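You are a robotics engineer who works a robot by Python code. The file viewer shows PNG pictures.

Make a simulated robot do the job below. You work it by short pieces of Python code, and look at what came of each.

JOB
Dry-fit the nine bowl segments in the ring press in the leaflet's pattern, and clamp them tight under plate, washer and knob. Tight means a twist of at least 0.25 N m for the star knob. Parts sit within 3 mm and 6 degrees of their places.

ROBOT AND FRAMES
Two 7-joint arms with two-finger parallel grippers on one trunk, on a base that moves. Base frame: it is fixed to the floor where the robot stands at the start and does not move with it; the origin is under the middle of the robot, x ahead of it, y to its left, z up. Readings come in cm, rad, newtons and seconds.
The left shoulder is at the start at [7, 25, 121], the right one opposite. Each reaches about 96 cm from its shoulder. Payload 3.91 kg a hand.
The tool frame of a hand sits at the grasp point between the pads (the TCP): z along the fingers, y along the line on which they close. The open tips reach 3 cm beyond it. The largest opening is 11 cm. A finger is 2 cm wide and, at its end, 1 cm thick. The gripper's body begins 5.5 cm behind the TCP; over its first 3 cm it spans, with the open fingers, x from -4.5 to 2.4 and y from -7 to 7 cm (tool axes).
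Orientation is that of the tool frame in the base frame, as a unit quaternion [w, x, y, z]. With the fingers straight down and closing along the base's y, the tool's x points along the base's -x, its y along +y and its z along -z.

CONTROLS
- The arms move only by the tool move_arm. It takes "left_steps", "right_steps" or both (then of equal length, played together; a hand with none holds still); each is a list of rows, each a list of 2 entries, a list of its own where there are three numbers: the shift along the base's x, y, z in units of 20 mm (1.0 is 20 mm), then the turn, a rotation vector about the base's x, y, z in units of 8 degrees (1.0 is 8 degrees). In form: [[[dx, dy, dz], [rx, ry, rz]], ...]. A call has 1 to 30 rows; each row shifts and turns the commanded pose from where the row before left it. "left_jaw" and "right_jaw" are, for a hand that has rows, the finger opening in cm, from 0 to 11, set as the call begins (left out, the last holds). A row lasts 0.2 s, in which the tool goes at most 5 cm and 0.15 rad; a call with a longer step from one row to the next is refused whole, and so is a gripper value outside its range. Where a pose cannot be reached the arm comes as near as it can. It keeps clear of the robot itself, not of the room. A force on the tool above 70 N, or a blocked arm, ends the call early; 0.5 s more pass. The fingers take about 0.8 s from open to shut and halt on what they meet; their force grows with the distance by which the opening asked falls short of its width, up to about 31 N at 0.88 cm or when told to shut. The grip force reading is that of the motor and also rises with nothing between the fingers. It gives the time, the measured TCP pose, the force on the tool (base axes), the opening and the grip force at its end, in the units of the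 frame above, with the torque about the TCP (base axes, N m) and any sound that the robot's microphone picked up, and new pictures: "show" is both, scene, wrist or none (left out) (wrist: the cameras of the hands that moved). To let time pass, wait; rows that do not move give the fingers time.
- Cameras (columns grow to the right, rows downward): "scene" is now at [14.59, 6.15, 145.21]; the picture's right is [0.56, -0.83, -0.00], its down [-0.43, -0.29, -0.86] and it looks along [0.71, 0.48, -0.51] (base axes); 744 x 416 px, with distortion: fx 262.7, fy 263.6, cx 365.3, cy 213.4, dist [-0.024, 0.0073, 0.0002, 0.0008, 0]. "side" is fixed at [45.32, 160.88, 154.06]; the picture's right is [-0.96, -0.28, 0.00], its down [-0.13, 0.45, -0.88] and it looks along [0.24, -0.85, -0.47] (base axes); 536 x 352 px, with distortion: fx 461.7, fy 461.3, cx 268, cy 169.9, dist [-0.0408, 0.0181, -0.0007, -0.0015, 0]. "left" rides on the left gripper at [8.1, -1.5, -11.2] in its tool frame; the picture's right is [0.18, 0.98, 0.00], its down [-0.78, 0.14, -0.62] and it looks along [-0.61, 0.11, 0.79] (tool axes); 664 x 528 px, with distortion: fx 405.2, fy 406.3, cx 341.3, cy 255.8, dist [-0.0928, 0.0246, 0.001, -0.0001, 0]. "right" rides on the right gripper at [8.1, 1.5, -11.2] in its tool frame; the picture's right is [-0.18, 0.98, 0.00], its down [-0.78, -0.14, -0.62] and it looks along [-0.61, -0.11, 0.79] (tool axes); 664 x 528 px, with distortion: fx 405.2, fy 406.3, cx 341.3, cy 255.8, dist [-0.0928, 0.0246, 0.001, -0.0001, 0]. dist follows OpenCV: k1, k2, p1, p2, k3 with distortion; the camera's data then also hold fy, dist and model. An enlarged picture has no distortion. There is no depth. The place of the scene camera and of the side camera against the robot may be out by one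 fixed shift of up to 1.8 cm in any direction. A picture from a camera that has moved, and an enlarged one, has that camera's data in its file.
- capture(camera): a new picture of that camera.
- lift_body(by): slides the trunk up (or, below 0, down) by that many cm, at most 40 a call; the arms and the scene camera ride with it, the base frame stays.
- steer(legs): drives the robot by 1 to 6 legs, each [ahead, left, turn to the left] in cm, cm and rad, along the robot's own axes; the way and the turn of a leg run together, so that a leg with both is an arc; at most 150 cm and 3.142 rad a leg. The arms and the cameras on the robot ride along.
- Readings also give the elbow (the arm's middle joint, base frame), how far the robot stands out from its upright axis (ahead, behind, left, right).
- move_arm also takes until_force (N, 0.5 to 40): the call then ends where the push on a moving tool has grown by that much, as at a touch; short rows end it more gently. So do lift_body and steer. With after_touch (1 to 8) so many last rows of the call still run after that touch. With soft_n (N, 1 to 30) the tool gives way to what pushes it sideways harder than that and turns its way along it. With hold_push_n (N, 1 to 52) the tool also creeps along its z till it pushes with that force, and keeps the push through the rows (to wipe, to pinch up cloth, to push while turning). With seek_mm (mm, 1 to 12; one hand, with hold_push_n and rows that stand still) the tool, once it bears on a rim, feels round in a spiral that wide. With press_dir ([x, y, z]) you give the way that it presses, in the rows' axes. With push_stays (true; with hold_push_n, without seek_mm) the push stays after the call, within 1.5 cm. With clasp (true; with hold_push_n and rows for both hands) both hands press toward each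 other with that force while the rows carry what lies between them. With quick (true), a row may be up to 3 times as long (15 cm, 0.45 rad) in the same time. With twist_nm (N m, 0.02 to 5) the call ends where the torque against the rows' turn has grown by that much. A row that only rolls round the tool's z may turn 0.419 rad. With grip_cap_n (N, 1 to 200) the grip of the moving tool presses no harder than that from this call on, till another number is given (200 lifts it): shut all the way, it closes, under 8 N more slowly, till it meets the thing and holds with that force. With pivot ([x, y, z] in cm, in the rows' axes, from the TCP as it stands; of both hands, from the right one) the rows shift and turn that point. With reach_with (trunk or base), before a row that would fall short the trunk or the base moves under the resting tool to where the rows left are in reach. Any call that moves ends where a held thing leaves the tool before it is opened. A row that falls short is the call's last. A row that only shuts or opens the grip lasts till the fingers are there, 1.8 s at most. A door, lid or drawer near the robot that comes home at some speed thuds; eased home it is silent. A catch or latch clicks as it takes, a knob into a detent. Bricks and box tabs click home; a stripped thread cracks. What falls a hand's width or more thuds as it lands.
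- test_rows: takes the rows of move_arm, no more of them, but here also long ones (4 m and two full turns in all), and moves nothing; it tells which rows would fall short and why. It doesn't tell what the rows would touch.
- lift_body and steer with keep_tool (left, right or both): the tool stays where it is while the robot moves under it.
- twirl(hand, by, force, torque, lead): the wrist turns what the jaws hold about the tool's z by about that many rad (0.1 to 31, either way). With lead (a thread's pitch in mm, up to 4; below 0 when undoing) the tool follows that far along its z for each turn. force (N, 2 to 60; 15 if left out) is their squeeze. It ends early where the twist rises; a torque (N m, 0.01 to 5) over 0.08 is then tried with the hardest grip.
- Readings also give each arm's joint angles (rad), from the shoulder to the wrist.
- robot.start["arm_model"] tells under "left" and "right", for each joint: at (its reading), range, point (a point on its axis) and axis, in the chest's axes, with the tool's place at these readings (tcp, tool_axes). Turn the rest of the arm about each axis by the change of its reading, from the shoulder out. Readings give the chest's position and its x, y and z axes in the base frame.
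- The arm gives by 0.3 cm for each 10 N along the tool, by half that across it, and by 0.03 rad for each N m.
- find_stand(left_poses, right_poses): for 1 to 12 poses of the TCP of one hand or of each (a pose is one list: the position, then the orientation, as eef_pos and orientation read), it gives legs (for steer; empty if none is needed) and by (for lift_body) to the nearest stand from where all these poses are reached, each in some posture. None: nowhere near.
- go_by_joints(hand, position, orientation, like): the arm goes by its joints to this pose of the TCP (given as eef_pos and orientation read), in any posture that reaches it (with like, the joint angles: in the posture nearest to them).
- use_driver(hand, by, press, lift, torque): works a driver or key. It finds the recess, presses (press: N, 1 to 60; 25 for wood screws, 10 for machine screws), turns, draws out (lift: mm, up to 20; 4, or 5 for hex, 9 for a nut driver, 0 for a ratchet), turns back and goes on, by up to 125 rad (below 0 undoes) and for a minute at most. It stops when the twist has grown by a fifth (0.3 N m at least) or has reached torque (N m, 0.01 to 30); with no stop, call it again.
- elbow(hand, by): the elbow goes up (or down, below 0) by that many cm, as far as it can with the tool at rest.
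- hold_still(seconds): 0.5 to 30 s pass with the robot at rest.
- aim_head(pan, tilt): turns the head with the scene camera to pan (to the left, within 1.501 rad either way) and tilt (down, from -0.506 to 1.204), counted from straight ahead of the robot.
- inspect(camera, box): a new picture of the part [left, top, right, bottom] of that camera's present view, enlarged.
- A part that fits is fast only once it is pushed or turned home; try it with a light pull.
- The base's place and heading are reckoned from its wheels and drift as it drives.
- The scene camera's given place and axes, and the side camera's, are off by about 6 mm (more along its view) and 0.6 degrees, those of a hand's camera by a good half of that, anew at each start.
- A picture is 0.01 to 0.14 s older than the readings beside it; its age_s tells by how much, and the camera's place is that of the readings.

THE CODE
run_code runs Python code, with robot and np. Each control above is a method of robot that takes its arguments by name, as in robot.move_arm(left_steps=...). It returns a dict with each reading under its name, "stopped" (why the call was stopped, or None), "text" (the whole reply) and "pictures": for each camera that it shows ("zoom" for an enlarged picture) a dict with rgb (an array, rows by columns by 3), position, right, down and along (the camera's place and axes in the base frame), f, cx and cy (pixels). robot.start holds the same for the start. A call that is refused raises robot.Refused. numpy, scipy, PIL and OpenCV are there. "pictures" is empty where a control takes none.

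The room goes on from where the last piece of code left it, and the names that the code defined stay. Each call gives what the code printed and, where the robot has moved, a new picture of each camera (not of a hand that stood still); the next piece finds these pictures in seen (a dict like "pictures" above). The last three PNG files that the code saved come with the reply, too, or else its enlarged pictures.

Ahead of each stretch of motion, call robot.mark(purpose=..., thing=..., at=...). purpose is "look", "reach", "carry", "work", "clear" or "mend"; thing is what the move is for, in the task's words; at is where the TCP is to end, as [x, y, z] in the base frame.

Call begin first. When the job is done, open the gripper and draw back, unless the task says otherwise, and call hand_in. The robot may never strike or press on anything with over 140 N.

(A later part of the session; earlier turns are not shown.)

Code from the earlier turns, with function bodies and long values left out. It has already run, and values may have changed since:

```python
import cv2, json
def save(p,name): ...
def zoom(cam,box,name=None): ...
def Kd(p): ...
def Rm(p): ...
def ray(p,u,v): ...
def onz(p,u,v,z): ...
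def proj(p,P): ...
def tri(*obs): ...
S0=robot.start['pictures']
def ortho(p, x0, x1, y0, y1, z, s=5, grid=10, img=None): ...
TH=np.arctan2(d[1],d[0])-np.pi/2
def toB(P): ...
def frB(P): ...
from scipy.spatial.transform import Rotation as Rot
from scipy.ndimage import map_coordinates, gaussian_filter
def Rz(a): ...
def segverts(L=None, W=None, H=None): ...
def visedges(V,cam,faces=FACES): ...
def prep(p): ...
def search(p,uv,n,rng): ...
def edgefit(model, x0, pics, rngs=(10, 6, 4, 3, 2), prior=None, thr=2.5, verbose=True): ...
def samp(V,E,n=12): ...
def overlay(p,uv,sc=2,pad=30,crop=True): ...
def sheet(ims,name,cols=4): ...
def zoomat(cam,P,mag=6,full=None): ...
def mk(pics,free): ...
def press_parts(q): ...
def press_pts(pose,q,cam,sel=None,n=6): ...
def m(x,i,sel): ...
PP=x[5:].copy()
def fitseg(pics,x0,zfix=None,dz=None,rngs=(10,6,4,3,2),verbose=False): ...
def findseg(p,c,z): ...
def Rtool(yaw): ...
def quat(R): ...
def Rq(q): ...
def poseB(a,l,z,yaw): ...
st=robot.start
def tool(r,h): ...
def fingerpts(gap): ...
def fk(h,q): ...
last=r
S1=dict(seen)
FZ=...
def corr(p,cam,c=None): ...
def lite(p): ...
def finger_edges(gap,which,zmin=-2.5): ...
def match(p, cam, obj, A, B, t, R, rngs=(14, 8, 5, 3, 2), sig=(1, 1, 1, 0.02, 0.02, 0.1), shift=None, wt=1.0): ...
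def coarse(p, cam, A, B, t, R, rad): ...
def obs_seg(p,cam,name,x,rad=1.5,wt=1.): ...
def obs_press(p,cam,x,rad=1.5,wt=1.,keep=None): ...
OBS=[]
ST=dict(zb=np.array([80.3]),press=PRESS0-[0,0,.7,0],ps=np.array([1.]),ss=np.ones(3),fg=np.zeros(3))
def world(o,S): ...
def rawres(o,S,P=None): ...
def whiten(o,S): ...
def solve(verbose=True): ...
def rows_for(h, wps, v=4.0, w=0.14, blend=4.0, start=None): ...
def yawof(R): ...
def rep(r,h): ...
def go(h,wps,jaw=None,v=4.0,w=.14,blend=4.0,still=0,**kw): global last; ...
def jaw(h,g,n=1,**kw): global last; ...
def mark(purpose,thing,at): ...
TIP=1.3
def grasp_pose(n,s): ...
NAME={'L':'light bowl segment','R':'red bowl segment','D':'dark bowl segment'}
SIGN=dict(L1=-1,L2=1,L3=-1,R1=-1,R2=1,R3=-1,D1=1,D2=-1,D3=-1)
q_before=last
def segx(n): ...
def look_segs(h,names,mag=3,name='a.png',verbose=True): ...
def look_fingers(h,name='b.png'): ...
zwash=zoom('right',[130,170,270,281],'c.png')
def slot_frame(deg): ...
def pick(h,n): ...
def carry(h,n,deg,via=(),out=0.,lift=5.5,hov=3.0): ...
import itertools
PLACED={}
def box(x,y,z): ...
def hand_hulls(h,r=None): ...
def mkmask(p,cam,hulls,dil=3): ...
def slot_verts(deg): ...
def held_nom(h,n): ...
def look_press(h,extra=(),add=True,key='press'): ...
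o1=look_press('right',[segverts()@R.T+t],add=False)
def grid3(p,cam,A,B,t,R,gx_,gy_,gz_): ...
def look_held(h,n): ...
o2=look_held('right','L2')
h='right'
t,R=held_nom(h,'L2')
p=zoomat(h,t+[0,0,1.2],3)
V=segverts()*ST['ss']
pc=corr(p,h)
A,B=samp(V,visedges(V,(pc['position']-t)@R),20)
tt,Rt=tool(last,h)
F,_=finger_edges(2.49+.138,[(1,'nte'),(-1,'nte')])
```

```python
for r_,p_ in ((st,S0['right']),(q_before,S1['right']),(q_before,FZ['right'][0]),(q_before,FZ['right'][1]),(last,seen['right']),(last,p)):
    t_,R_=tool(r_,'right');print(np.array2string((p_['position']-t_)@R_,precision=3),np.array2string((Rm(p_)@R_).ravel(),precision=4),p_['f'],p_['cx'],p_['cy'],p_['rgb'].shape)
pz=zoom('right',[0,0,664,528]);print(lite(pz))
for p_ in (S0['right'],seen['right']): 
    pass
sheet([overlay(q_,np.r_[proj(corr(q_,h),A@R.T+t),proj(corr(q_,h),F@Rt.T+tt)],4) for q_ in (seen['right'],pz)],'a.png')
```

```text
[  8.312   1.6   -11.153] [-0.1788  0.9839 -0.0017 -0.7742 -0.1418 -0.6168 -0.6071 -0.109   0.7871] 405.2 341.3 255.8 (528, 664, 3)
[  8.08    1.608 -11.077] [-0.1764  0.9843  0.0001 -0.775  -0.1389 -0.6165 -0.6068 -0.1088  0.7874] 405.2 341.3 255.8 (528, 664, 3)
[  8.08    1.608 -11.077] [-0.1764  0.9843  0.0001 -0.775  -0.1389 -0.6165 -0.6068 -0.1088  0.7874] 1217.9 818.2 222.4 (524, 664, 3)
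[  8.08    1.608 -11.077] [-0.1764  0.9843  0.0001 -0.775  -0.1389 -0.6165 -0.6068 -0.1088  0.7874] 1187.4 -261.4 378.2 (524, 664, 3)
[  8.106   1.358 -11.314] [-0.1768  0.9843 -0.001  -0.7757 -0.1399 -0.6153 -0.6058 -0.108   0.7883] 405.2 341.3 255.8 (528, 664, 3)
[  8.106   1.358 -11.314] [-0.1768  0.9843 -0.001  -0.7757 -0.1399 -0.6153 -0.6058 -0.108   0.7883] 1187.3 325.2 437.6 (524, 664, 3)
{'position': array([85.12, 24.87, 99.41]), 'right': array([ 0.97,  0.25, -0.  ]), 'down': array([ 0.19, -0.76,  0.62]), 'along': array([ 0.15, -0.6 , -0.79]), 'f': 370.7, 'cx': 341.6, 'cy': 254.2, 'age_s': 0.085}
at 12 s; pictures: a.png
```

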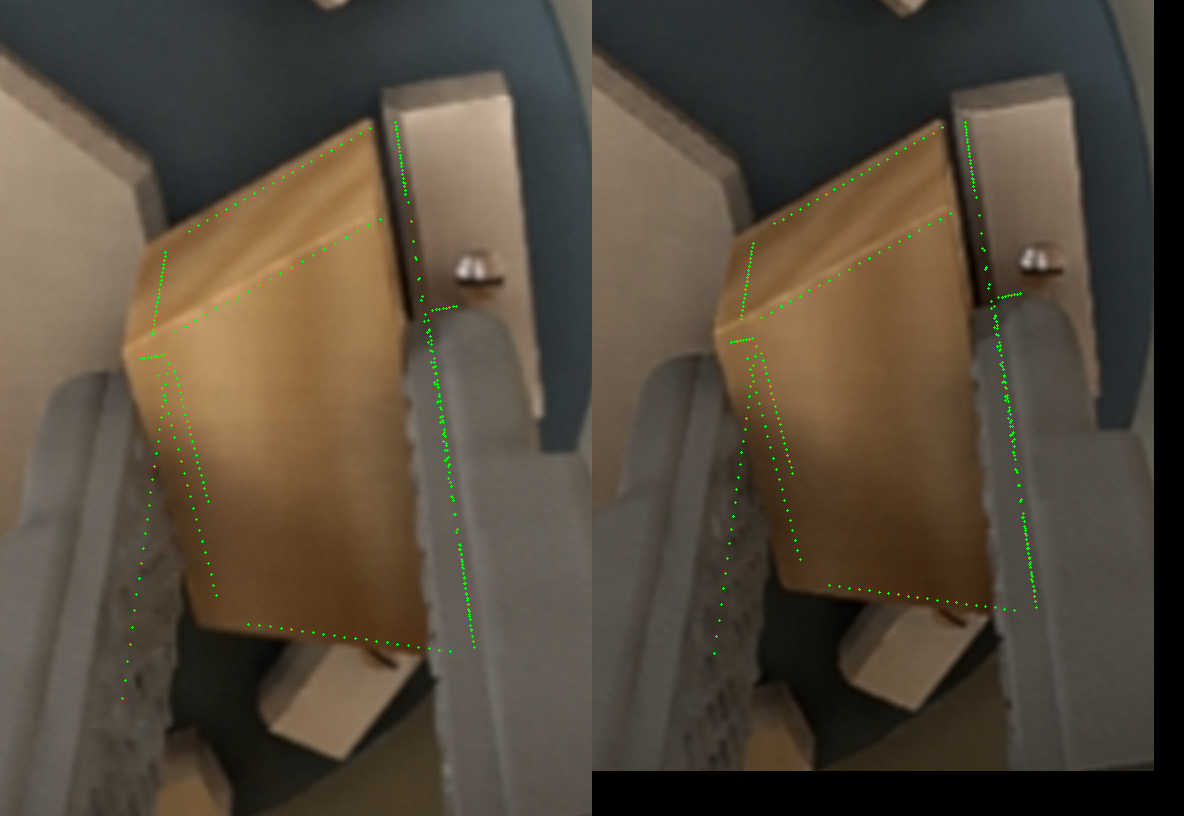

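```python
for p_ in (S1['scene'],seen['scene']): print(p_['position'],np.array2string(Rm(p_).ravel(),precision=4))
pl=robot.capture(camera='left')['pictures']['left']
for r_,p_ in ((st,S0['left']),(q_before,S1['left']),(last,pl)):
    t_,R_=tool(r_,'left');print(t_,r_['left_orientation'],p_['position'],np.array2string((p_['position']-t_)@R_,precision=3),np.array2string((Rm(p_)@R_).ravel(),precision=4),r_['chest position'],r_['robot x, y, heading'])
print(robot.capture(camera='left')['text'])
print(np.array2string((zwash['position']-frB([103.49,-28.92,89.24]))@Rtool(np.radians(-63.3)+TH),precision=3))
```

```text
[ 55.29   2.97 140.42] [ 0.4132 -0.9106 -0.0001 -0.7825 -0.355  -0.5116  0.4658  0.2115 -0.8592]
[ 55.32   3.19 140.38] [ 0.4131 -0.9107  0.0012 -0.7827 -0.3557 -0.5107  0.4656  0.21   -0.8597]
[ 44.97  36.29 112.64] [0.0, -0.001, 1.0, 0.0] [ 36.94  34.82 123.81] [  8.033  -1.454 -11.17 ] [ 0.1765  0.9843 -0.0001 -0.7771  0.1393 -0.6137 -0.6041  0.1084  0.7895] [0.38, 0.03, 120.98] [0.0, 0.16, 0.003]
[ 68.97  49.   112.72] [0.0, -0.212, 0.977, 0.0] [ 62.25  44.3  123.82] [  8.064  -1.492 -11.1  ] [ 0.1781  0.984  -0.0008 -0.7765  0.14   -0.6144 -0.6044  0.11    0.789 ] [43.43, -2.39, 120.91] [43.23, -2.85, 0.424]
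[ 68.95  49.16 112.57] [0.0, -0.212, 0.977, 0.0] [ 62.26  44.47 123.64] [  8.032  -1.495 -11.07 ] [ 0.1786  0.9839 -0.0001 -0.7762  0.1408 -0.6145 -0.6046  0.1098  0.7889] [43.43, -2.22, 120.98] [43.23, -2.85, 0.424]
taken
[  8.243   1.425 -11.23 ]
at 12 s; pictures: none, as the robot has not moved
```

```python
def shift_(a,b,box_):
    l,t_,r_,b_=box_;f=lambda p:cv2.cvtColor(p['rgb'][t_:b_,l:r_],cv2.COLOR_RGB2GRAY).astype(np.float32)
    return cv2.findTransformECC(f(a),f(b),np.eye(2,3,dtype=np.float32),cv2.MOTION_TRANSLATION)[1][:,2]
for bx in ((150,60,240,140),(310,30,460,170),(535,185,610,240),(290,260,400,330)): print('left',shift_(S1['left'],pl,bx))
for bx in ((100,170,250,250),(255,185,310,265),(170,40,330,110),(420,240,470,275),(60,100,190,150)): print('scene',shift_(S1['scene'],seen['scene'],bx))
print('side',shift_(S1['side'],seen['side'],(385,140,450,260)),shift_(S1['side'],seen['side'],(380,5,450,70)))
```

```text
left [-1.03 -0.27]
left [-1.34 -0.34]
left [-0.25  0.17]
left [-0.68  0.14]
scene [-0.06 -0.12]
scene [ 0.29 -0.03]
scene [-0.   -0.48]
scene [0.49 0.5 ]
scene [-0.32 -0.16]
side [0.02 0.12] [-0.11  0.4 ]
at 12 s; pictures: none, as the robot has not moved
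```

```python
MOUNT={'left':np.array([8.1,-1.5,-11.2]),'right':np.array([8.1,1.5,-11.2])}
def zoom(cam,box,name=None):
    p=robot.inspect(camera=cam,box=box)['pictures']['zoom']
    if cam in MOUNT: t,R=tool(last,cam);p['pos_given']=p['position'];p['position']=t+R@MOUNT[cam]
    if name: save(p,name)
    return p
cands=[('left',)+tool(q_before,'left'),('right',)+tool(q_before,'right'),('right',frB([103.49,-28.92,89.24]),Rot.from_rotvec(frB(np.radians([-.24,-.09,0]))).as_matrix()@Rtool(np.radians(-63.3)+TH)),('right',)+tool(last,'right')]
print(np.degrees(toB(cands[2][2][:,2])))
for o in OBS:
    o.pop('W',None)
    for hh,t_,R_ in cands:
        if o['cam']==hh and np.linalg.norm(o['p']['position']-(t_+R_@MOUNT[hh]))<1: o['p']['position']=t_+R_@MOUNT[hh]
zwash['position']=cands[2][1]+cands[2][2]@MOUNT['right']
def whiten(o,S):
    P=world(o,S);c=P.mean(0);r0=rawres(o,S,P);own=o['obj']=='finger' and o['cam']!='scene'
    st_,sr_=(.02,.002) if own else (.11,.003)
    J=[rawres(o,S,P+e*st_)-r0 for e in np.eye(3)]+[rawres(o,S,P+np.cross(e*sr_,P-c))-r0 for e in np.eye(3)]+[rawres(o,S,P+(P-c)*(.001 if o['obj'].startswith('press') else .005))-r0]
    J=np.array(J).T;sg=1.0/o['wt'];U,s,_=np.linalg.svd(J,full_matrices=False);o['W']=(U,1/np.sqrt(sg**2+s**2)-1/sg,1/sg)
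solve()
t,R=held_nom('right','L2');o2=look_held('right','L2');o1=look_press('right',[segverts()@R.T+t],add=False)
sheet([o1['im'],o2['im']],'a.png')
```

```text
[  0.09  -0.24 -57.3 ]
left [ 0.137 -0.246  0.739  0.    -0.006  0.003] +- [0.03  0.04  0.073 0.002 0.002 0.001]
right [ 0.102  0.082 -0.376 -0.    -0.    -0.003] +- [0.028 0.038 0.075 0.001 0.001 0.001]
scene [-0.312 -0.009  0.59   0.003  0.003 -0.01 ] +- [0.119 0.105 0.101 0.002 0.001 0.001]
zb [79.922] +- [0.107]
ps [1.004] +- [0.003]
ss [0.995 0.998 0.983] +- [0.002 0.002 0.003]
fg [-0.029  0.06  -0.004] +- [0.004 0.021 0.04 ]
press [81.866 14.57  81.62   0.423] +- [0.09  0.088 0.153 0.002]
rms l:finger:0.7 l:finger:0.4 r:finger:0.5 r:finger:0.5 s:finger:0.7 s:finger:1.8 s:L2:0.5 s:L3:1.0 s:R1:0.3 s:R2:0.5 s:R3:0.3 s:D1:1.0 s:D2:0.9 s:D3:0.4 l:L1:0.7 l:D1:1.7 l:D2:1.4 r:L3:1.9 r:D3:0.7 s:press:0.8 r:L2:1.4 r:L3:2.1 r:press:0.8
held 0.61 off(seg axes) [ 0.   -0.01 -0.13] [-0.99  1.15 -0.4 ]
press 0.92 517 [-0.04  0.02 -0.03] [0.03 0.   0.02]
at 12 s; pictures: a.png
```

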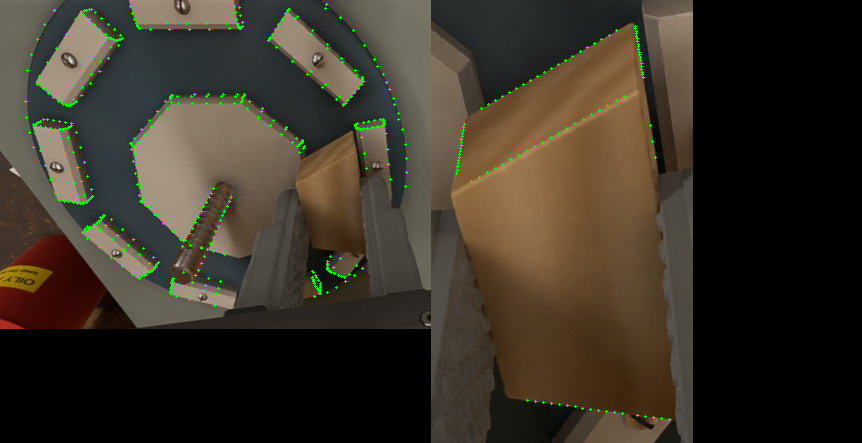

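```python
def look_held(h,n):
    t,R=held_nom(h,n);p=zoomat(h,t+[0,0,1.2],3);mkmask(p,h,hand_hulls(h),4);V=segverts()*ST['ss']
    E=[e for e in visedges(V,(corr(p,h)['position']-t)@R) if e not in((0,1),(2,3))];A,B=samp(V,E,20)
    sh=grid3(p,h,A,B,t,R,np.arange(-.12,.13,.03),np.arange(-.45,.46,.03),np.arange(-.3,.31,.05))
    o=match(p,h,n,A,B,t,R,rngs=(6,4,4),sig=(.1,.1,.05,.0005,.0005,.0005),shift=sh)
    print('held',o['frac'].round(2),'off(seg axes)',o['x'][:3]@R,np.degrees(o['x'][3:]));o['off']=o['x'][:3]@R;return o
def aim(h,n,deg,add=True):
    t,R=held_nom(h,n)
    if add: look_press(h,[segverts()@R.T+t]);solve(False);print('zb',ST['zb'],'press',ST['press'])
    o1=look_press(h,[segverts()@R.T+t],add=False);o2=look_held(h,n);sheet([o1['im'],o2['im']],'a.png')
    c,a,u=slot_frame(deg);a+=o1['x'][5]*.5;c=c+o1['x'][:3]
    off=o2['off'].copy();off[0]*=.5
    e=c-Rz(a)@off+[0,0,TIP+3];print('delta(seg axes)',(e-tool(last,h)[0])@Rz(a))
    return e,Rtool(a-SIGN[n]*np.pi/2),u
e,Re,u=aim('right','L2',0,add=False)
go('right',[(e+[0,0,1.1],Re),(e-[0,0,.25],Re)],v=.45,blend=.2,until_force=6)
print('left to go',(e-tool(last,'right')[0]))
```

```text
press 0.91 512 [-0.04  0.02 -0.03] [0.03 0.01 0.02]
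held 0.59 off(seg axes) [ 0.04  0.02 -0.09] [-0.58  0.01 -0.02]
delta(seg axes) [ 0.01  0.1  -2.15]
right t 14.5 B [ 86.5  -21.19  86.33] yaw -90.6 tilt [-0.09  0.35] F [0.3, 0.2, 0.2] T [0.03, 0.0, -0.02] gap 2.49 30.9 elb [ 79.2  -57.82 104.28] q [1.112, 0.365, -1.459, 1.838, -2.0, 1.62, -0.126] chest 120.97 | stop: stopped in row 7 (right hand): the force on the tool changed by as much as was asked; the commanded pose now lies on the row's line, as far along as the tool got {"right joints allow a turn about the tool's z of": [3.316, -2.967], 'stopped in row 7 (right hand)': "the force on the tool changed by as much as was asked; the commanded pose now lies on the row's line, as far along as the tool got"}
left to go [-0.25  0.19 -0.35]
at 15 s; pictures: scene, right, side, a.png
```

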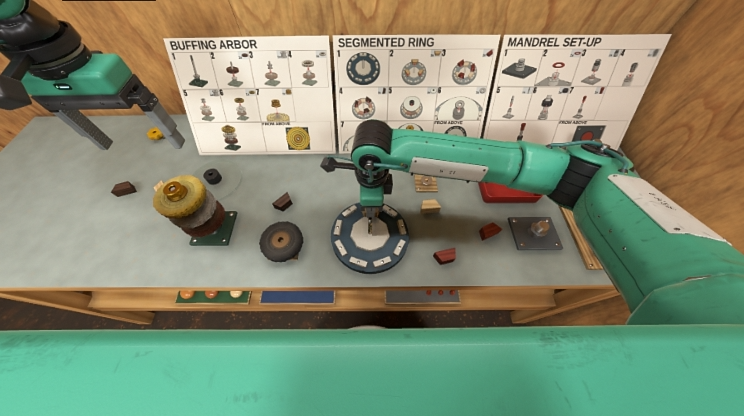

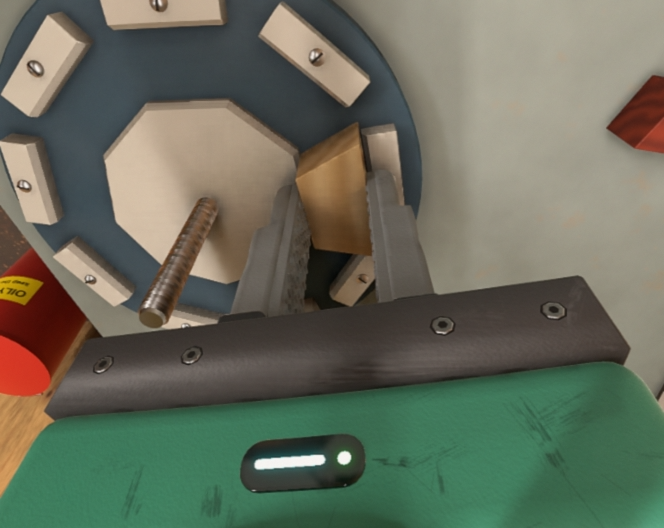

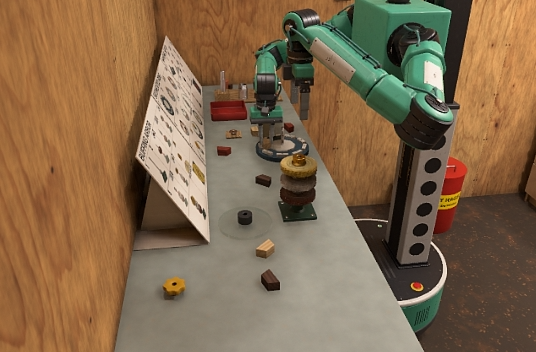

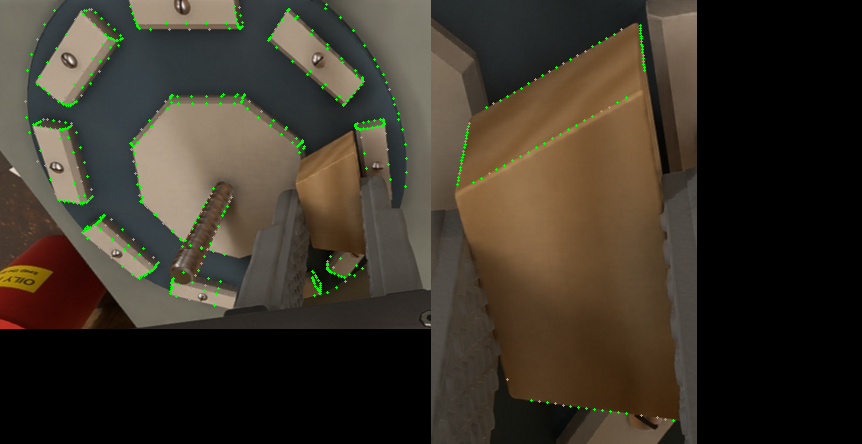

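```python
e,Re,u=aim('right','L2',0);solve()
save(zoomat('side',ST['press'][:3]+[5,2,2],6),'b.png');save(zoomat('scene',e-[0,0,4],6),'c.png')
```

```text
press 0.88 451 [ 0.11 -0.05  0.15] [ 0.04 -0.12 -0.09]
zb [79.92] press [81.91 14.57 81.68  0.42]
press 0.88 455 [ 0.07 -0.03  0.09] [ 0.03 -0.1  -0.06]
held 0.61 off(seg axes) [ 0.03 -0.   -0.08] [-0.67  0.01 -0.04]
delta(seg axes) [-0.    0.22 -0.18]
left [ 0.138 -0.248  0.745  0.    -0.006  0.003] +- [0.03  0.04  0.073 0.002 0.002 0.001]
right [ 0.104  0.076 -0.368 -0.     0.    -0.002] +- [0.027 0.037 0.074 0.001 0.001 0.001]
scene [-0.306 -0.018  0.595  0.002  0.003 -0.01 ] +- [0.117 0.104 0.101 0.002 0.001 0.001]
zb [79.922] +- [0.107]
ps [1.004] +- [0.003]
ss [0.995 0.998 0.983] +- [0.002 0.002 0.003]
fg [-0.03   0.057 -0.004] +- [0.004 0.021 0.04 ]
press [81.909 14.567 81.675  0.422] +- [0.07  0.074 0.123 0.002]
rms l:finger:0.7 l:finger:0.4 r:finger:0.5 r:finger:0.5 s:finger:0.7 s:finger:1.8 s:L2:0.5 s:L3:1.0 s:R1:0.3 s:R2:0.5 s:R3:0.3 s:D1:0.9 s:D2:0.9 s:D3:0.4 l:L1:0.7 l:D1:1.6 l:D2:1.2 r:L3:1.8 r:D3:0.7 s:press:0.6 r:L2:1.5 r:L3:2.1 r:press:1.4 r:press:1.3
at 15 s; pictures: a.png, b.png, c.png
```

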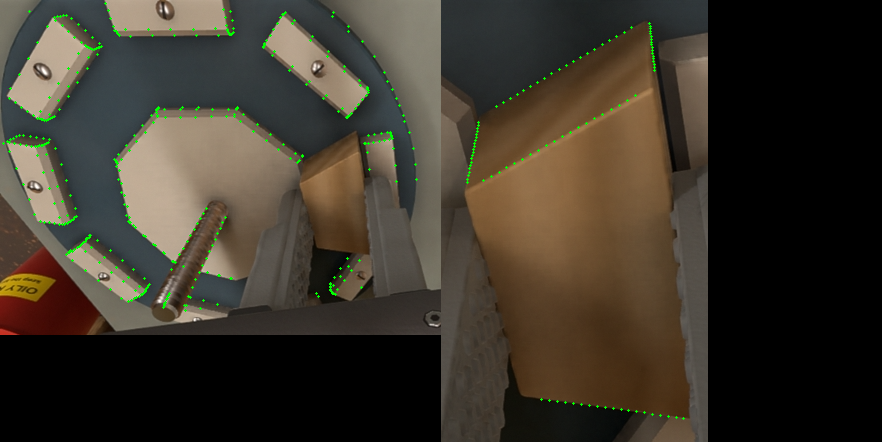

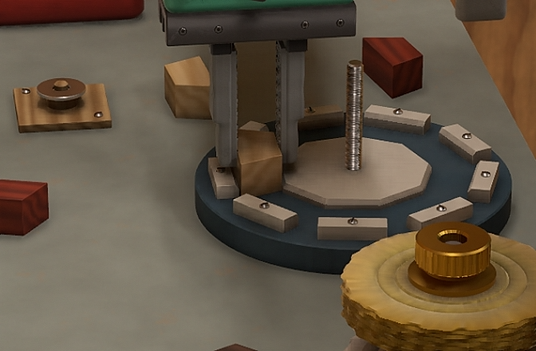

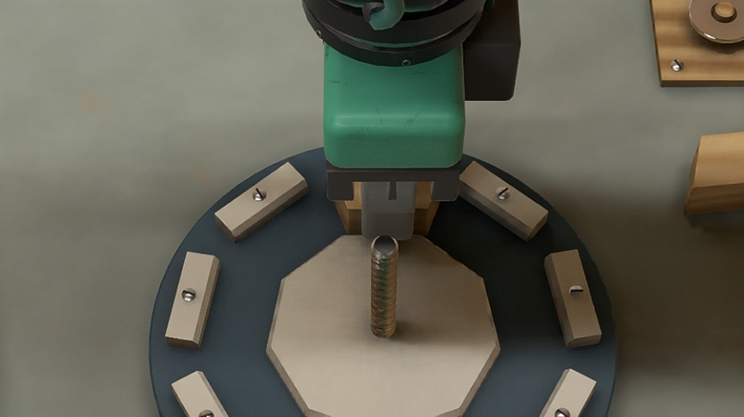

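```python
def nudge(h,d,n=2,rot=(0,0,0),**kw):
    global last
    last=robot.move_arm(**{h+'_steps':[[(np.array(d,float)/2/n).tolist(),(np.array(rot,float)/np.radians(8)/n).tolist()]]*n},**kw);rep(last,h);return last
def rep(r,h):
    t,R=tool(r,h)
    print(h,'t',r['time'],'B',toB(t),'yaw %.1f'%((np.degrees(yawof(R)-TH)+180)%360-180),'tilt',np.degrees(toB(R[:,2])[:2]),'F',toB(r[h+'_contact_force']),'T',r[h+'_ft_torque'],'gap',r[h+'_finger_gap'],r[h+'_finger_force'],'elb',toB(r[h+'_elbow']),'q',np.array(r[h+'_joint angles']),'chest',r['chest position'][2],'| stop:',r['stopped'],{k:v for k,v in r.items() if k not in robot.start and 'joints allow' not in k and not k.startswith('stopped')})
nudge('right',e-tool(last,'right')[0])
e,Re,u=aim('right','L2',0)
```

```text
right t 15.2 B [ 86.39 -20.97  86.19] yaw -90.6 tilt [0.07 0.32] F [ 2.27 -1.04  5.4 ] T [0.03, -0.09, 0.01] gap 2.49 30.9 elb [ 79.1  -57.58 104.08] q [ 1.11  0.36 -1.46  1.83 -2.    1.62 -0.12] chest 120.99 | stop: None {}
press 0.92 467 [-0.01 -0.01 -0.06] [ 0.07 -0.15 -0.02]
zb [79.92] press [81.91 14.56 81.66  0.42]
press 0.92 469 [-0.01 -0.01 -0.03] [ 0.05 -0.13 -0.01]
held 0.59 off(seg axes) [ 0.03  0.   -0.09] [-0.65  0.01 -0.04]
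delta(seg axes) [ 0.03  0.01 -0.18]
at 15 s; pictures: scene, side, a.png
```

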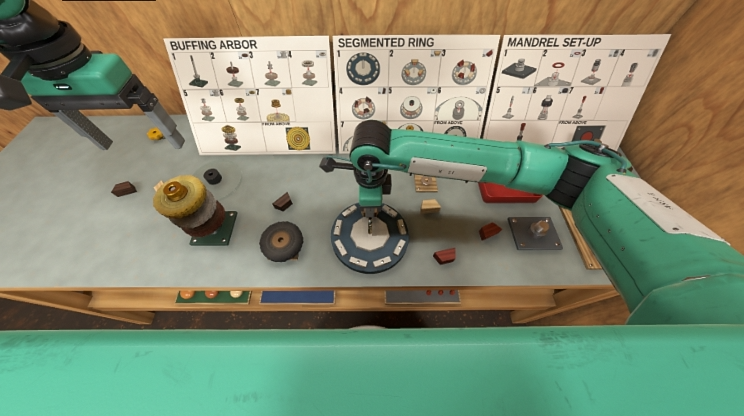

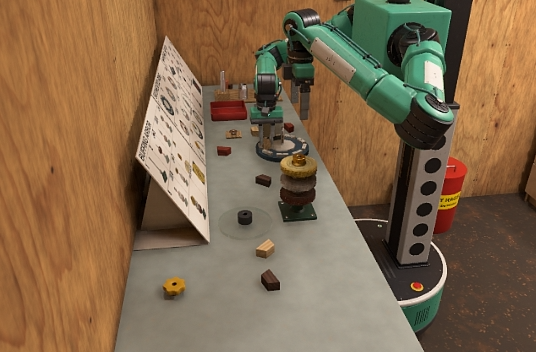

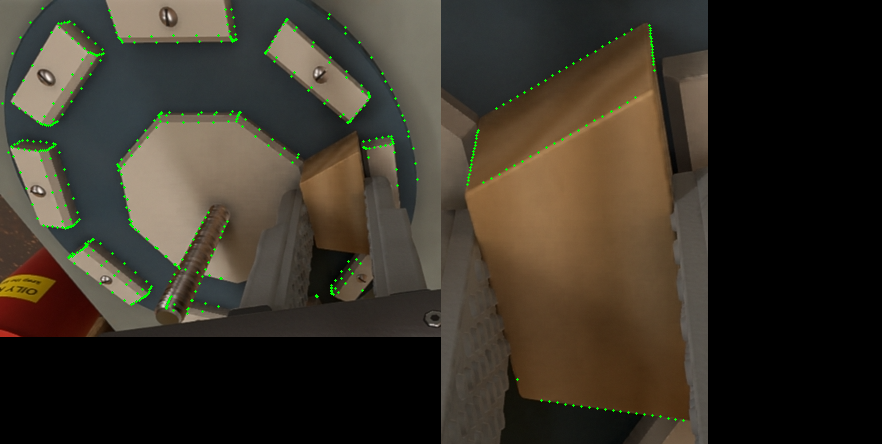

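```python
def release(h,n,deg,g=3.5):
    t,R=tool(last,h);mark('clear',NAME[n[0]],t+[0,0,5]);jaw(h,g);PLACED[deg]=n
def hover(h,n,via=(),up=4.5,g=4.5):
    t,R0=tool(last,h);gp,R=grasp_pose(n,SIGN[n]);mark('reach',NAME[n[0]],gp)
    return go(h,([(t+[0,0,up],None)] if up else [])+list(via)+[(gp+[0,0,6],R),(gp+[0,0,4.5],R)],jaw=g,blend=2.5)
release('right','L2',0);hover('right','L3',g=4.0)
look_segs('right',['L3'],verbose=False)
def check_ring(name='b.png',mag=4.3):
    p=zoomat('scene',ST['press'][:3]+[0,0,1],mag);pts=[];pc=corr(p,'scene')
    for d in PLACED:
        V=slot_verts(d);pts.append(samp(V,[(4,5),(5,6),(6,7),(7,4)],8)[0])
    a=np.linspace(0,6.28,60);pts.append(ST['press'][:3]+np.c_[np.cos(a),np.sin(a),0*a]*9.6)
    sheet([overlay(p,proj(pc,np.concatenate(pts)),2.5,8)],name)
check_ring()
```

```text
right t 16.1 B [ 86.39 -20.98  86.21] yaw -90.6 tilt [-0.03  0.25] F [-1.01  0.68  0.5 ] T [0.02, -0.01, -0.01] gap 3.48 0.0 elb [ 79.2  -57.52 104.45] q [ 1.11  0.36 -1.46  1.83 -2.    1.62 -0.12] chest 120.98 | stop: None {'left_mean force': [-0.4, -0.04, 0.12], 'right_mean force': [0.43, -0.09, -0.06]}
right t 18.3 B [ 88.47 -36.77  88.5 ] yaw -84.6 tilt [0. 0.] F [-0.06  0.58 -0.7 ] T [0.01, -0.02, 0.0] gap 3.96 0.1 elb [ 72.89 -70.59 108.24] q [ 1.14  0.73 -1.4   1.97 -1.92  1.57 -0.46] chest 120.86 | stop: None {}
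L3 0.94 [-0.01 -0.06 -0.09 -0.   -0.02 -0.  ]
at 18 s; pictures: scene, right, side, a.png, b.png
```

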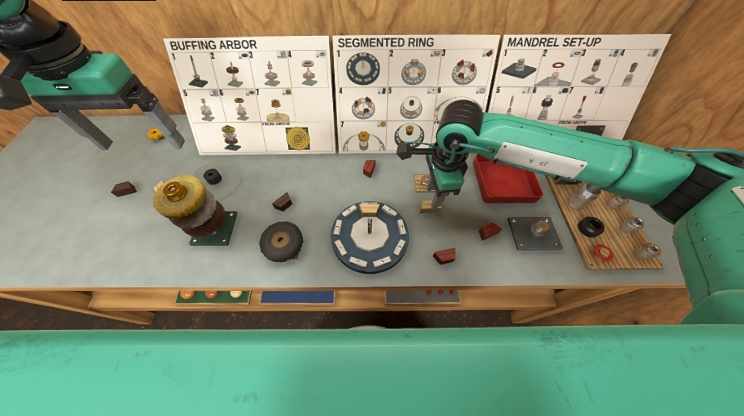

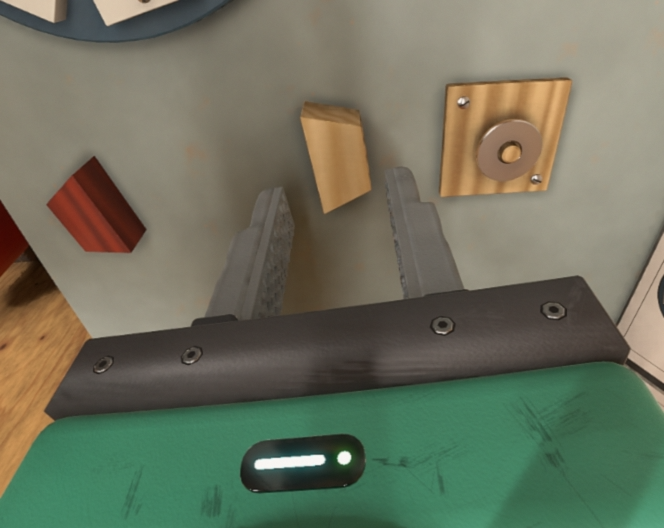

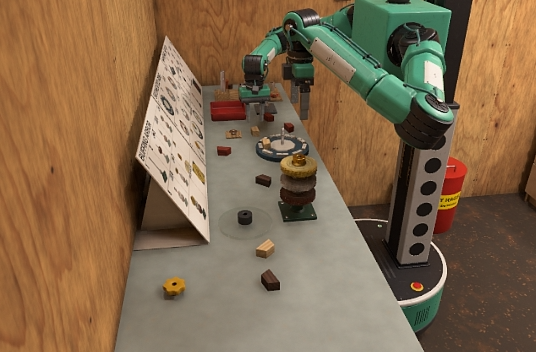

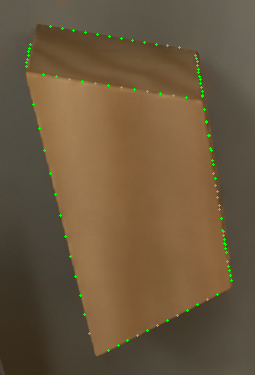

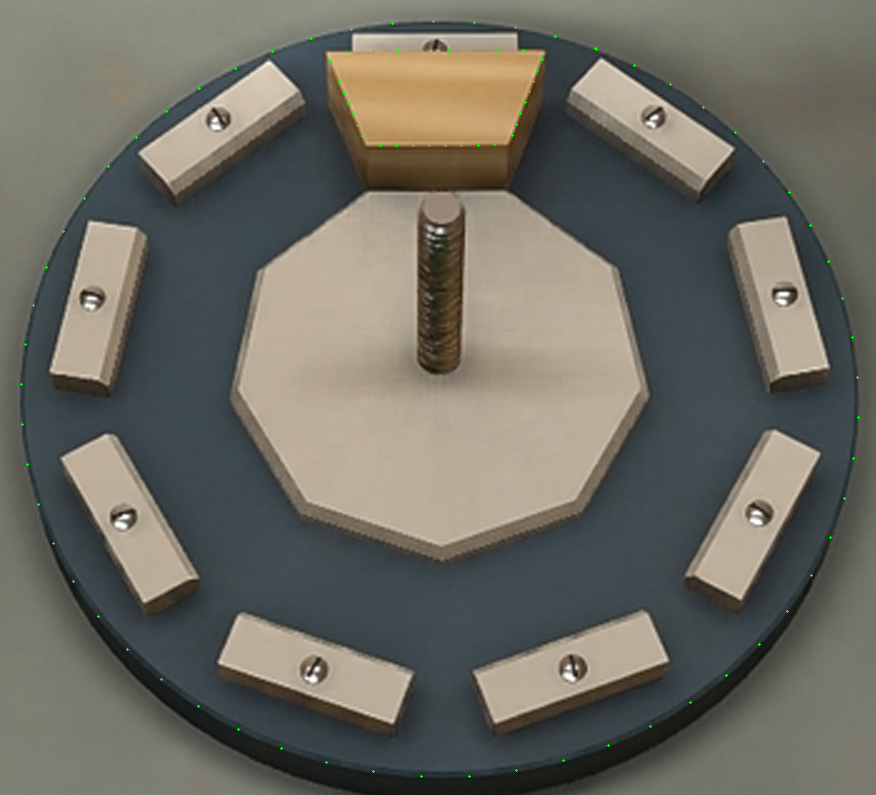

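```python
zwash2=zoom('right',[435,85,585,204])
def PB(a,l,z): return frB([a,l,z])
def RB(y): return Rtool(np.radians(y)+TH)
def set_down(h,e,Re,u,n=None):
    go(h,[(e+[0,0,1.2],Re),(e+[0,0,.25],Re)],v=.5,blend=.2,until_force=8)
if pick('right','L3'):
    carry('right','L3',120,via=[(PB(84,-28,96),RB(-115)),(PB(77.6,-15.9,96),RB(-145))],lift=6,hov=2.0)
    e,Re,u=aim('right','L3',120)
```

```text
right t 19.4 B [ 88.5  -36.48  84.38] yaw -84.7 tilt [-0.09 -0.07] F [-0.01  0.22 -0.1 ] T [0.01, 0.01, 0.01] gap 3.96 0.0 elb [ 73.06 -70.55 106.29] q [ 1.08  0.72 -1.44  1.93 -1.98  1.51 -0.47] chest 120.86 | stop: None {}
right t 20.0 B [ 88.55 -36.62  84.26] yaw -84.1 tilt [-0.09 -0.07] F [ 0.02 -0.45  0.8 ] T [-0.04, 0.0, -0.02] gap 2.51 30.9 elb [ 72.82 -70.16 106.13] q [ 1.08  0.72 -1.44  1.93 -1.98  1.51 -0.48] chest 120.86 | stop: None {'left_mean force': [-0.12, -0.11, -0.07], 'right_mean force': [0.24, 0.1, -0.05]}
right t 23.0 B [ 77.6  -15.57  87.99] yaw -150.8 tilt [-0.1  -0.35] F [-0.75 -0.43 -0.2 ] T [-0.01, 0.02, -0.01] gap 2.51 30.9 elb [ 81.79 -52.33 106.32] q [ 1.2   0.23 -1.6   1.97 -1.95  1.62  1.23] chest 120.88 | stop: None {}
press 0.9 383 [-0.    0.01  0.07] [0.05 0.07 0.04]
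zb [79.93] press [81.91 14.56 81.67  0.42]
press 0.89 379 [-0.    0.01  0.05] [0.04 0.07 0.03]
held 0.53 off(seg axes) [-0.01  0.18 -0.04] [-0.48  0.01  0.12]
delta(seg axes) [-0.14 -0.09 -1.93]
at 23 s; pictures: scene, right, side, a.png
```

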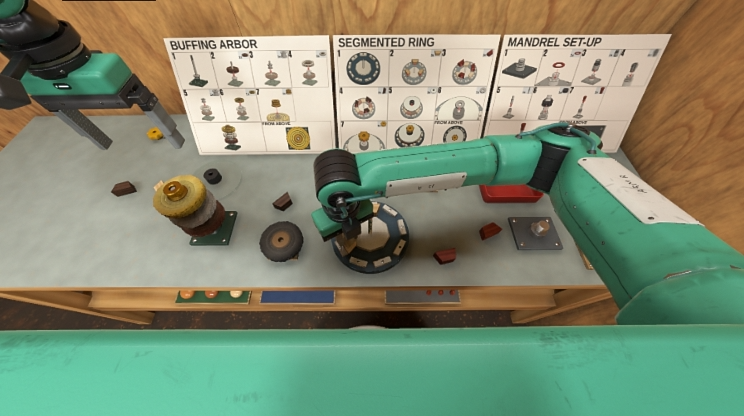

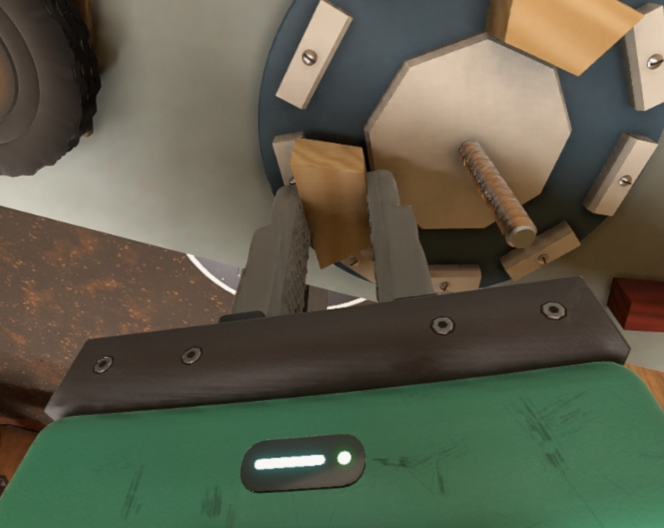

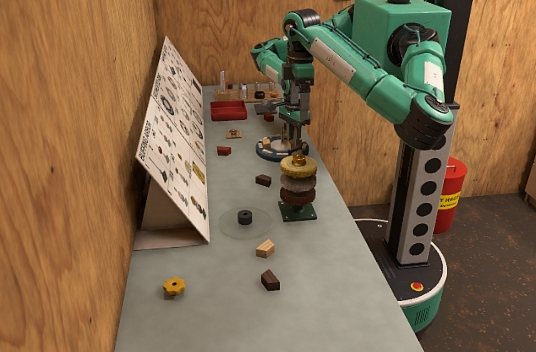

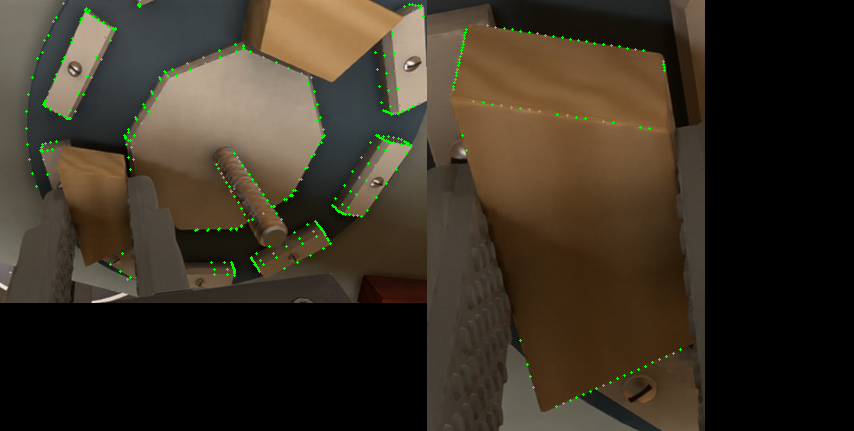

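```python
def halfR(h,Re):
    R=tool(last,h)[1];return Rot.from_rotvec(Rot.from_matrix(Re@R.T).as_rotvec()*.6).as_matrix()@R
def set_down(h,n,deg,e,Re,u,out=0.):
    Rh=halfR(h,Re)
    w=[(e+[0,0,1.2],Rh)] if not out else [(e+u*out+[0,0,2.6],Rh),(e+u*out+[0,0,1.5],Rh),(e+[0,0,1.1],Rh)]
    r=go(h,w+[(e+[0,0,.4],Rh)],v=.5,blend=.15,until_force=8)
    e,Re,u=aim(h,n,deg,add=False);d=e-tool(last,h)[0]
    if r['stopped'] or np.linalg.norm(d[:2])>.35 or d[2]<-.65: return False
    nudge(h,d+[0,0,.05]);e,Re,u=aim(h,n,deg,add=False);d=e-tool(last,h)[0]
    return np.linalg.norm(d[:2])<.12 and d[2]>-.28
print(set_down('right','L3',120,e,Re,u))
```

```text
right t 24.3 B [ 77.67 -15.68  86.56] yaw -150.6 tilt [0.11 0.  ] F [-0.07 -0.63  0.  ] T [0.03, -0.01, 0.03] gap 2.51 31.1 elb [ 81.4  -52.57 105.83] q [ 1.18  0.23 -1.62  1.96 -1.99  1.59  1.22] chest 120.88 | stop: None {}
press 0.86 316 [-0.09 -0.01  0.14] [-0.08  0.33  0.03]
held 0.54 off(seg axes) [ 0.02  0.16 -0.05] [-0.   -0.01  0.  ]
delta(seg axes) [-0.01  0.02 -0.4 ]
right t 24.9 B [ 77.65 -15.7   86.06] yaw -150.6 tilt [0. 0.] F [-0.24 -2.2   4.6 ] T [-0.13, 0.08, -0.01] gap 2.51 30.8 elb [ 81.11 -52.99 105.24] q [ 1.17  0.23 -1.62  1.96 -1.99  1.58  1.22] chest 120.89 | stop: None {}
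press 0.89 311 [-0.04  0.11 -0.07] [-0.06  0.32  0.04]
held 0.59 off(seg axes) [ 0.02  0.13 -0.07] [-0.01 -0.01  0.04]
delta(seg axes) [ 0.08 -0.08 -0.09]
True
at 25 s; pictures: scene, right, side, a.png
```

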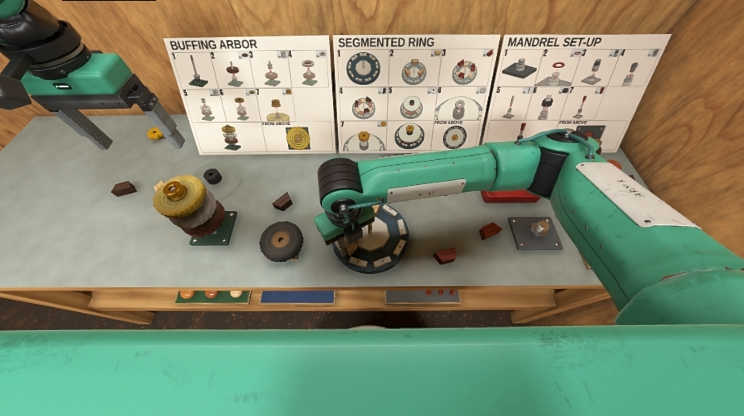

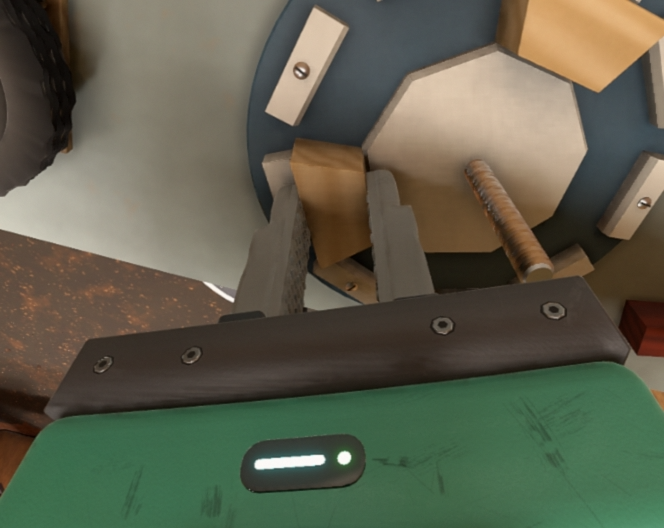

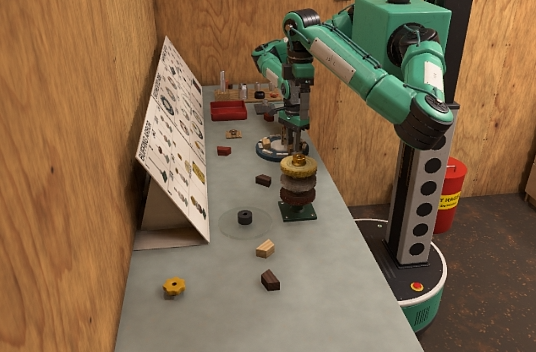

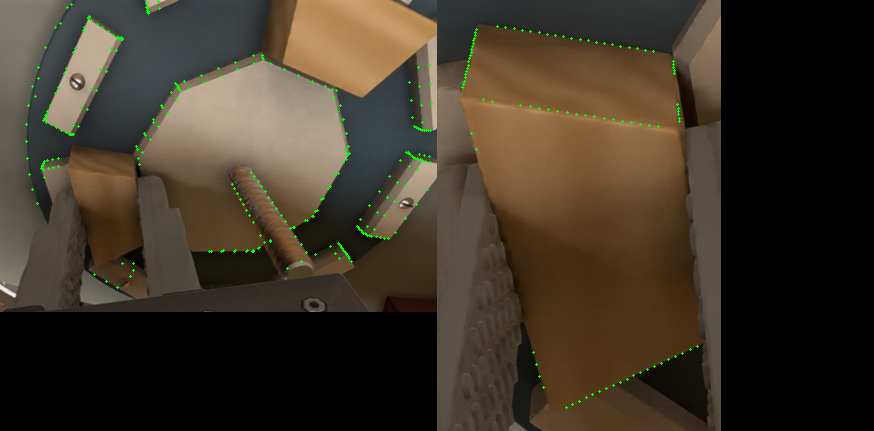

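```python
release('right','L3',120);hover('right','R3',up=9.5,via=[(PB(79,-28,95.5),RB(-120))],g=4.0)
look_segs('right',['R3','R2'],verbose=False,name='c.png');check_ring()
hover('left','L1',up=0,via=[(PB(93.5,34,104),RB(35))],g=4.2)
look_segs('left',['L1','D2'],verbose=True)
```

```text
right t 25.9 B [ 77.63 -15.73  86.1 ] yaw -150.6 tilt [0.11 0.  ] F [-0.25 -0.55  0.  ] T [0.0, 0.01, -0.01] gap 3.48 0.1 elb [ 81.26 -52.8  105.57] q [ 1.17  0.24 -1.62  1.96 -1.99  1.59  1.22] chest 120.88 | stop: None {'left_mean force': [0.4, -0.31, 0.32], 'right_mean force': [-0.14, 0.32, -0.17]}
right t 29.9 B [ 81.22 -50.93  88.76] yaw -66.5 tilt [0.17 0.32] F [-0.03 -0.54  0.1 ] T [-0.01, -0.03, 0.0] gap 3.99 0.0 elb [ 61.18 -81.38 115.24] q [ 1.25  1.18 -1.6   2.2  -1.87  1.38 -0.93] chest 120.91 | stop: None {}
R3 1.0 [ 0.02 -0.   -0.08  0.   -0.   -0.  ]
R2 0.0 [-0.75  0.01 -0.37  0.    0.    0.  ]
left t 33.4 B [94.77 36.24 88.81] yaw 44.4 tilt [-0.07 -0.25] F [-0.72  0.11  0.  ] T [-0.02, 0.01, 0.01] gap 4.21 0.0 elb [ 57.84  41.77 112.36] q [ 0.91  1.22 -1.02  1.47  1.37 -1.46  0.98] chest 120.91 | stop: None {}
L1 0.93 [ 0.01  0.07 -0.06  0.01 -0.01 -0.02]
D2 0.34 [ 0.15 -0.52 -0.41  0.05 -0.03  0.02]
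left [ 0.128 -0.244  0.744  0.    -0.007  0.002] +- [0.029 0.038 0.07  0.002 0.001 0.001]
right [ 0.085  0.076 -0.378 -0.    -0.001 -0.003] +- [0.025 0.035 0.07  0.001 0.001 0.001]
scene [-0.31  -0.02   0.593  0.002  0.003 -0.01 ] +- [0.112 0.104 0.096 0.002 0.001 0.001]
zb [79.945] +- [0.095]
ps [1.004] +- [0.003]
ss [0.995 0.998 0.983] +- [0.002 0.002 0.003]
fg [-0.029  0.059 -0.004] +- [0.004 0.02  0.04 ]
press [81.906 14.566 81.673  0.423] +- [0.052 0.061 0.104 0.002]
rms l:finger:0.6 l:finger:0.5 r:finger:0.5 r:finger:0.5 s:finger:0.5 s:finger:2.0 s:L2:0.5 s:L3:0.8 s:R1:0.3 s:R2:0.5 s:R3:0.4 s:D1:0.7 s:D2:0.7 s:D3:0.4 l:L1:0.8 l:D1:1.3 l:D2:1.0 r:L3:2.6 r:D3:1.0 s:press:0.6 r:L2:1.5 r:L3:2.8 r:press:1.3 r:press:1.3 r:press:0.9 r:L3:1.4 r:press:0.7 r:R3:0.8 l:L1:1.2
at 33 s; pictures: scene, right, left, side, c.png, b.png, a.png
```

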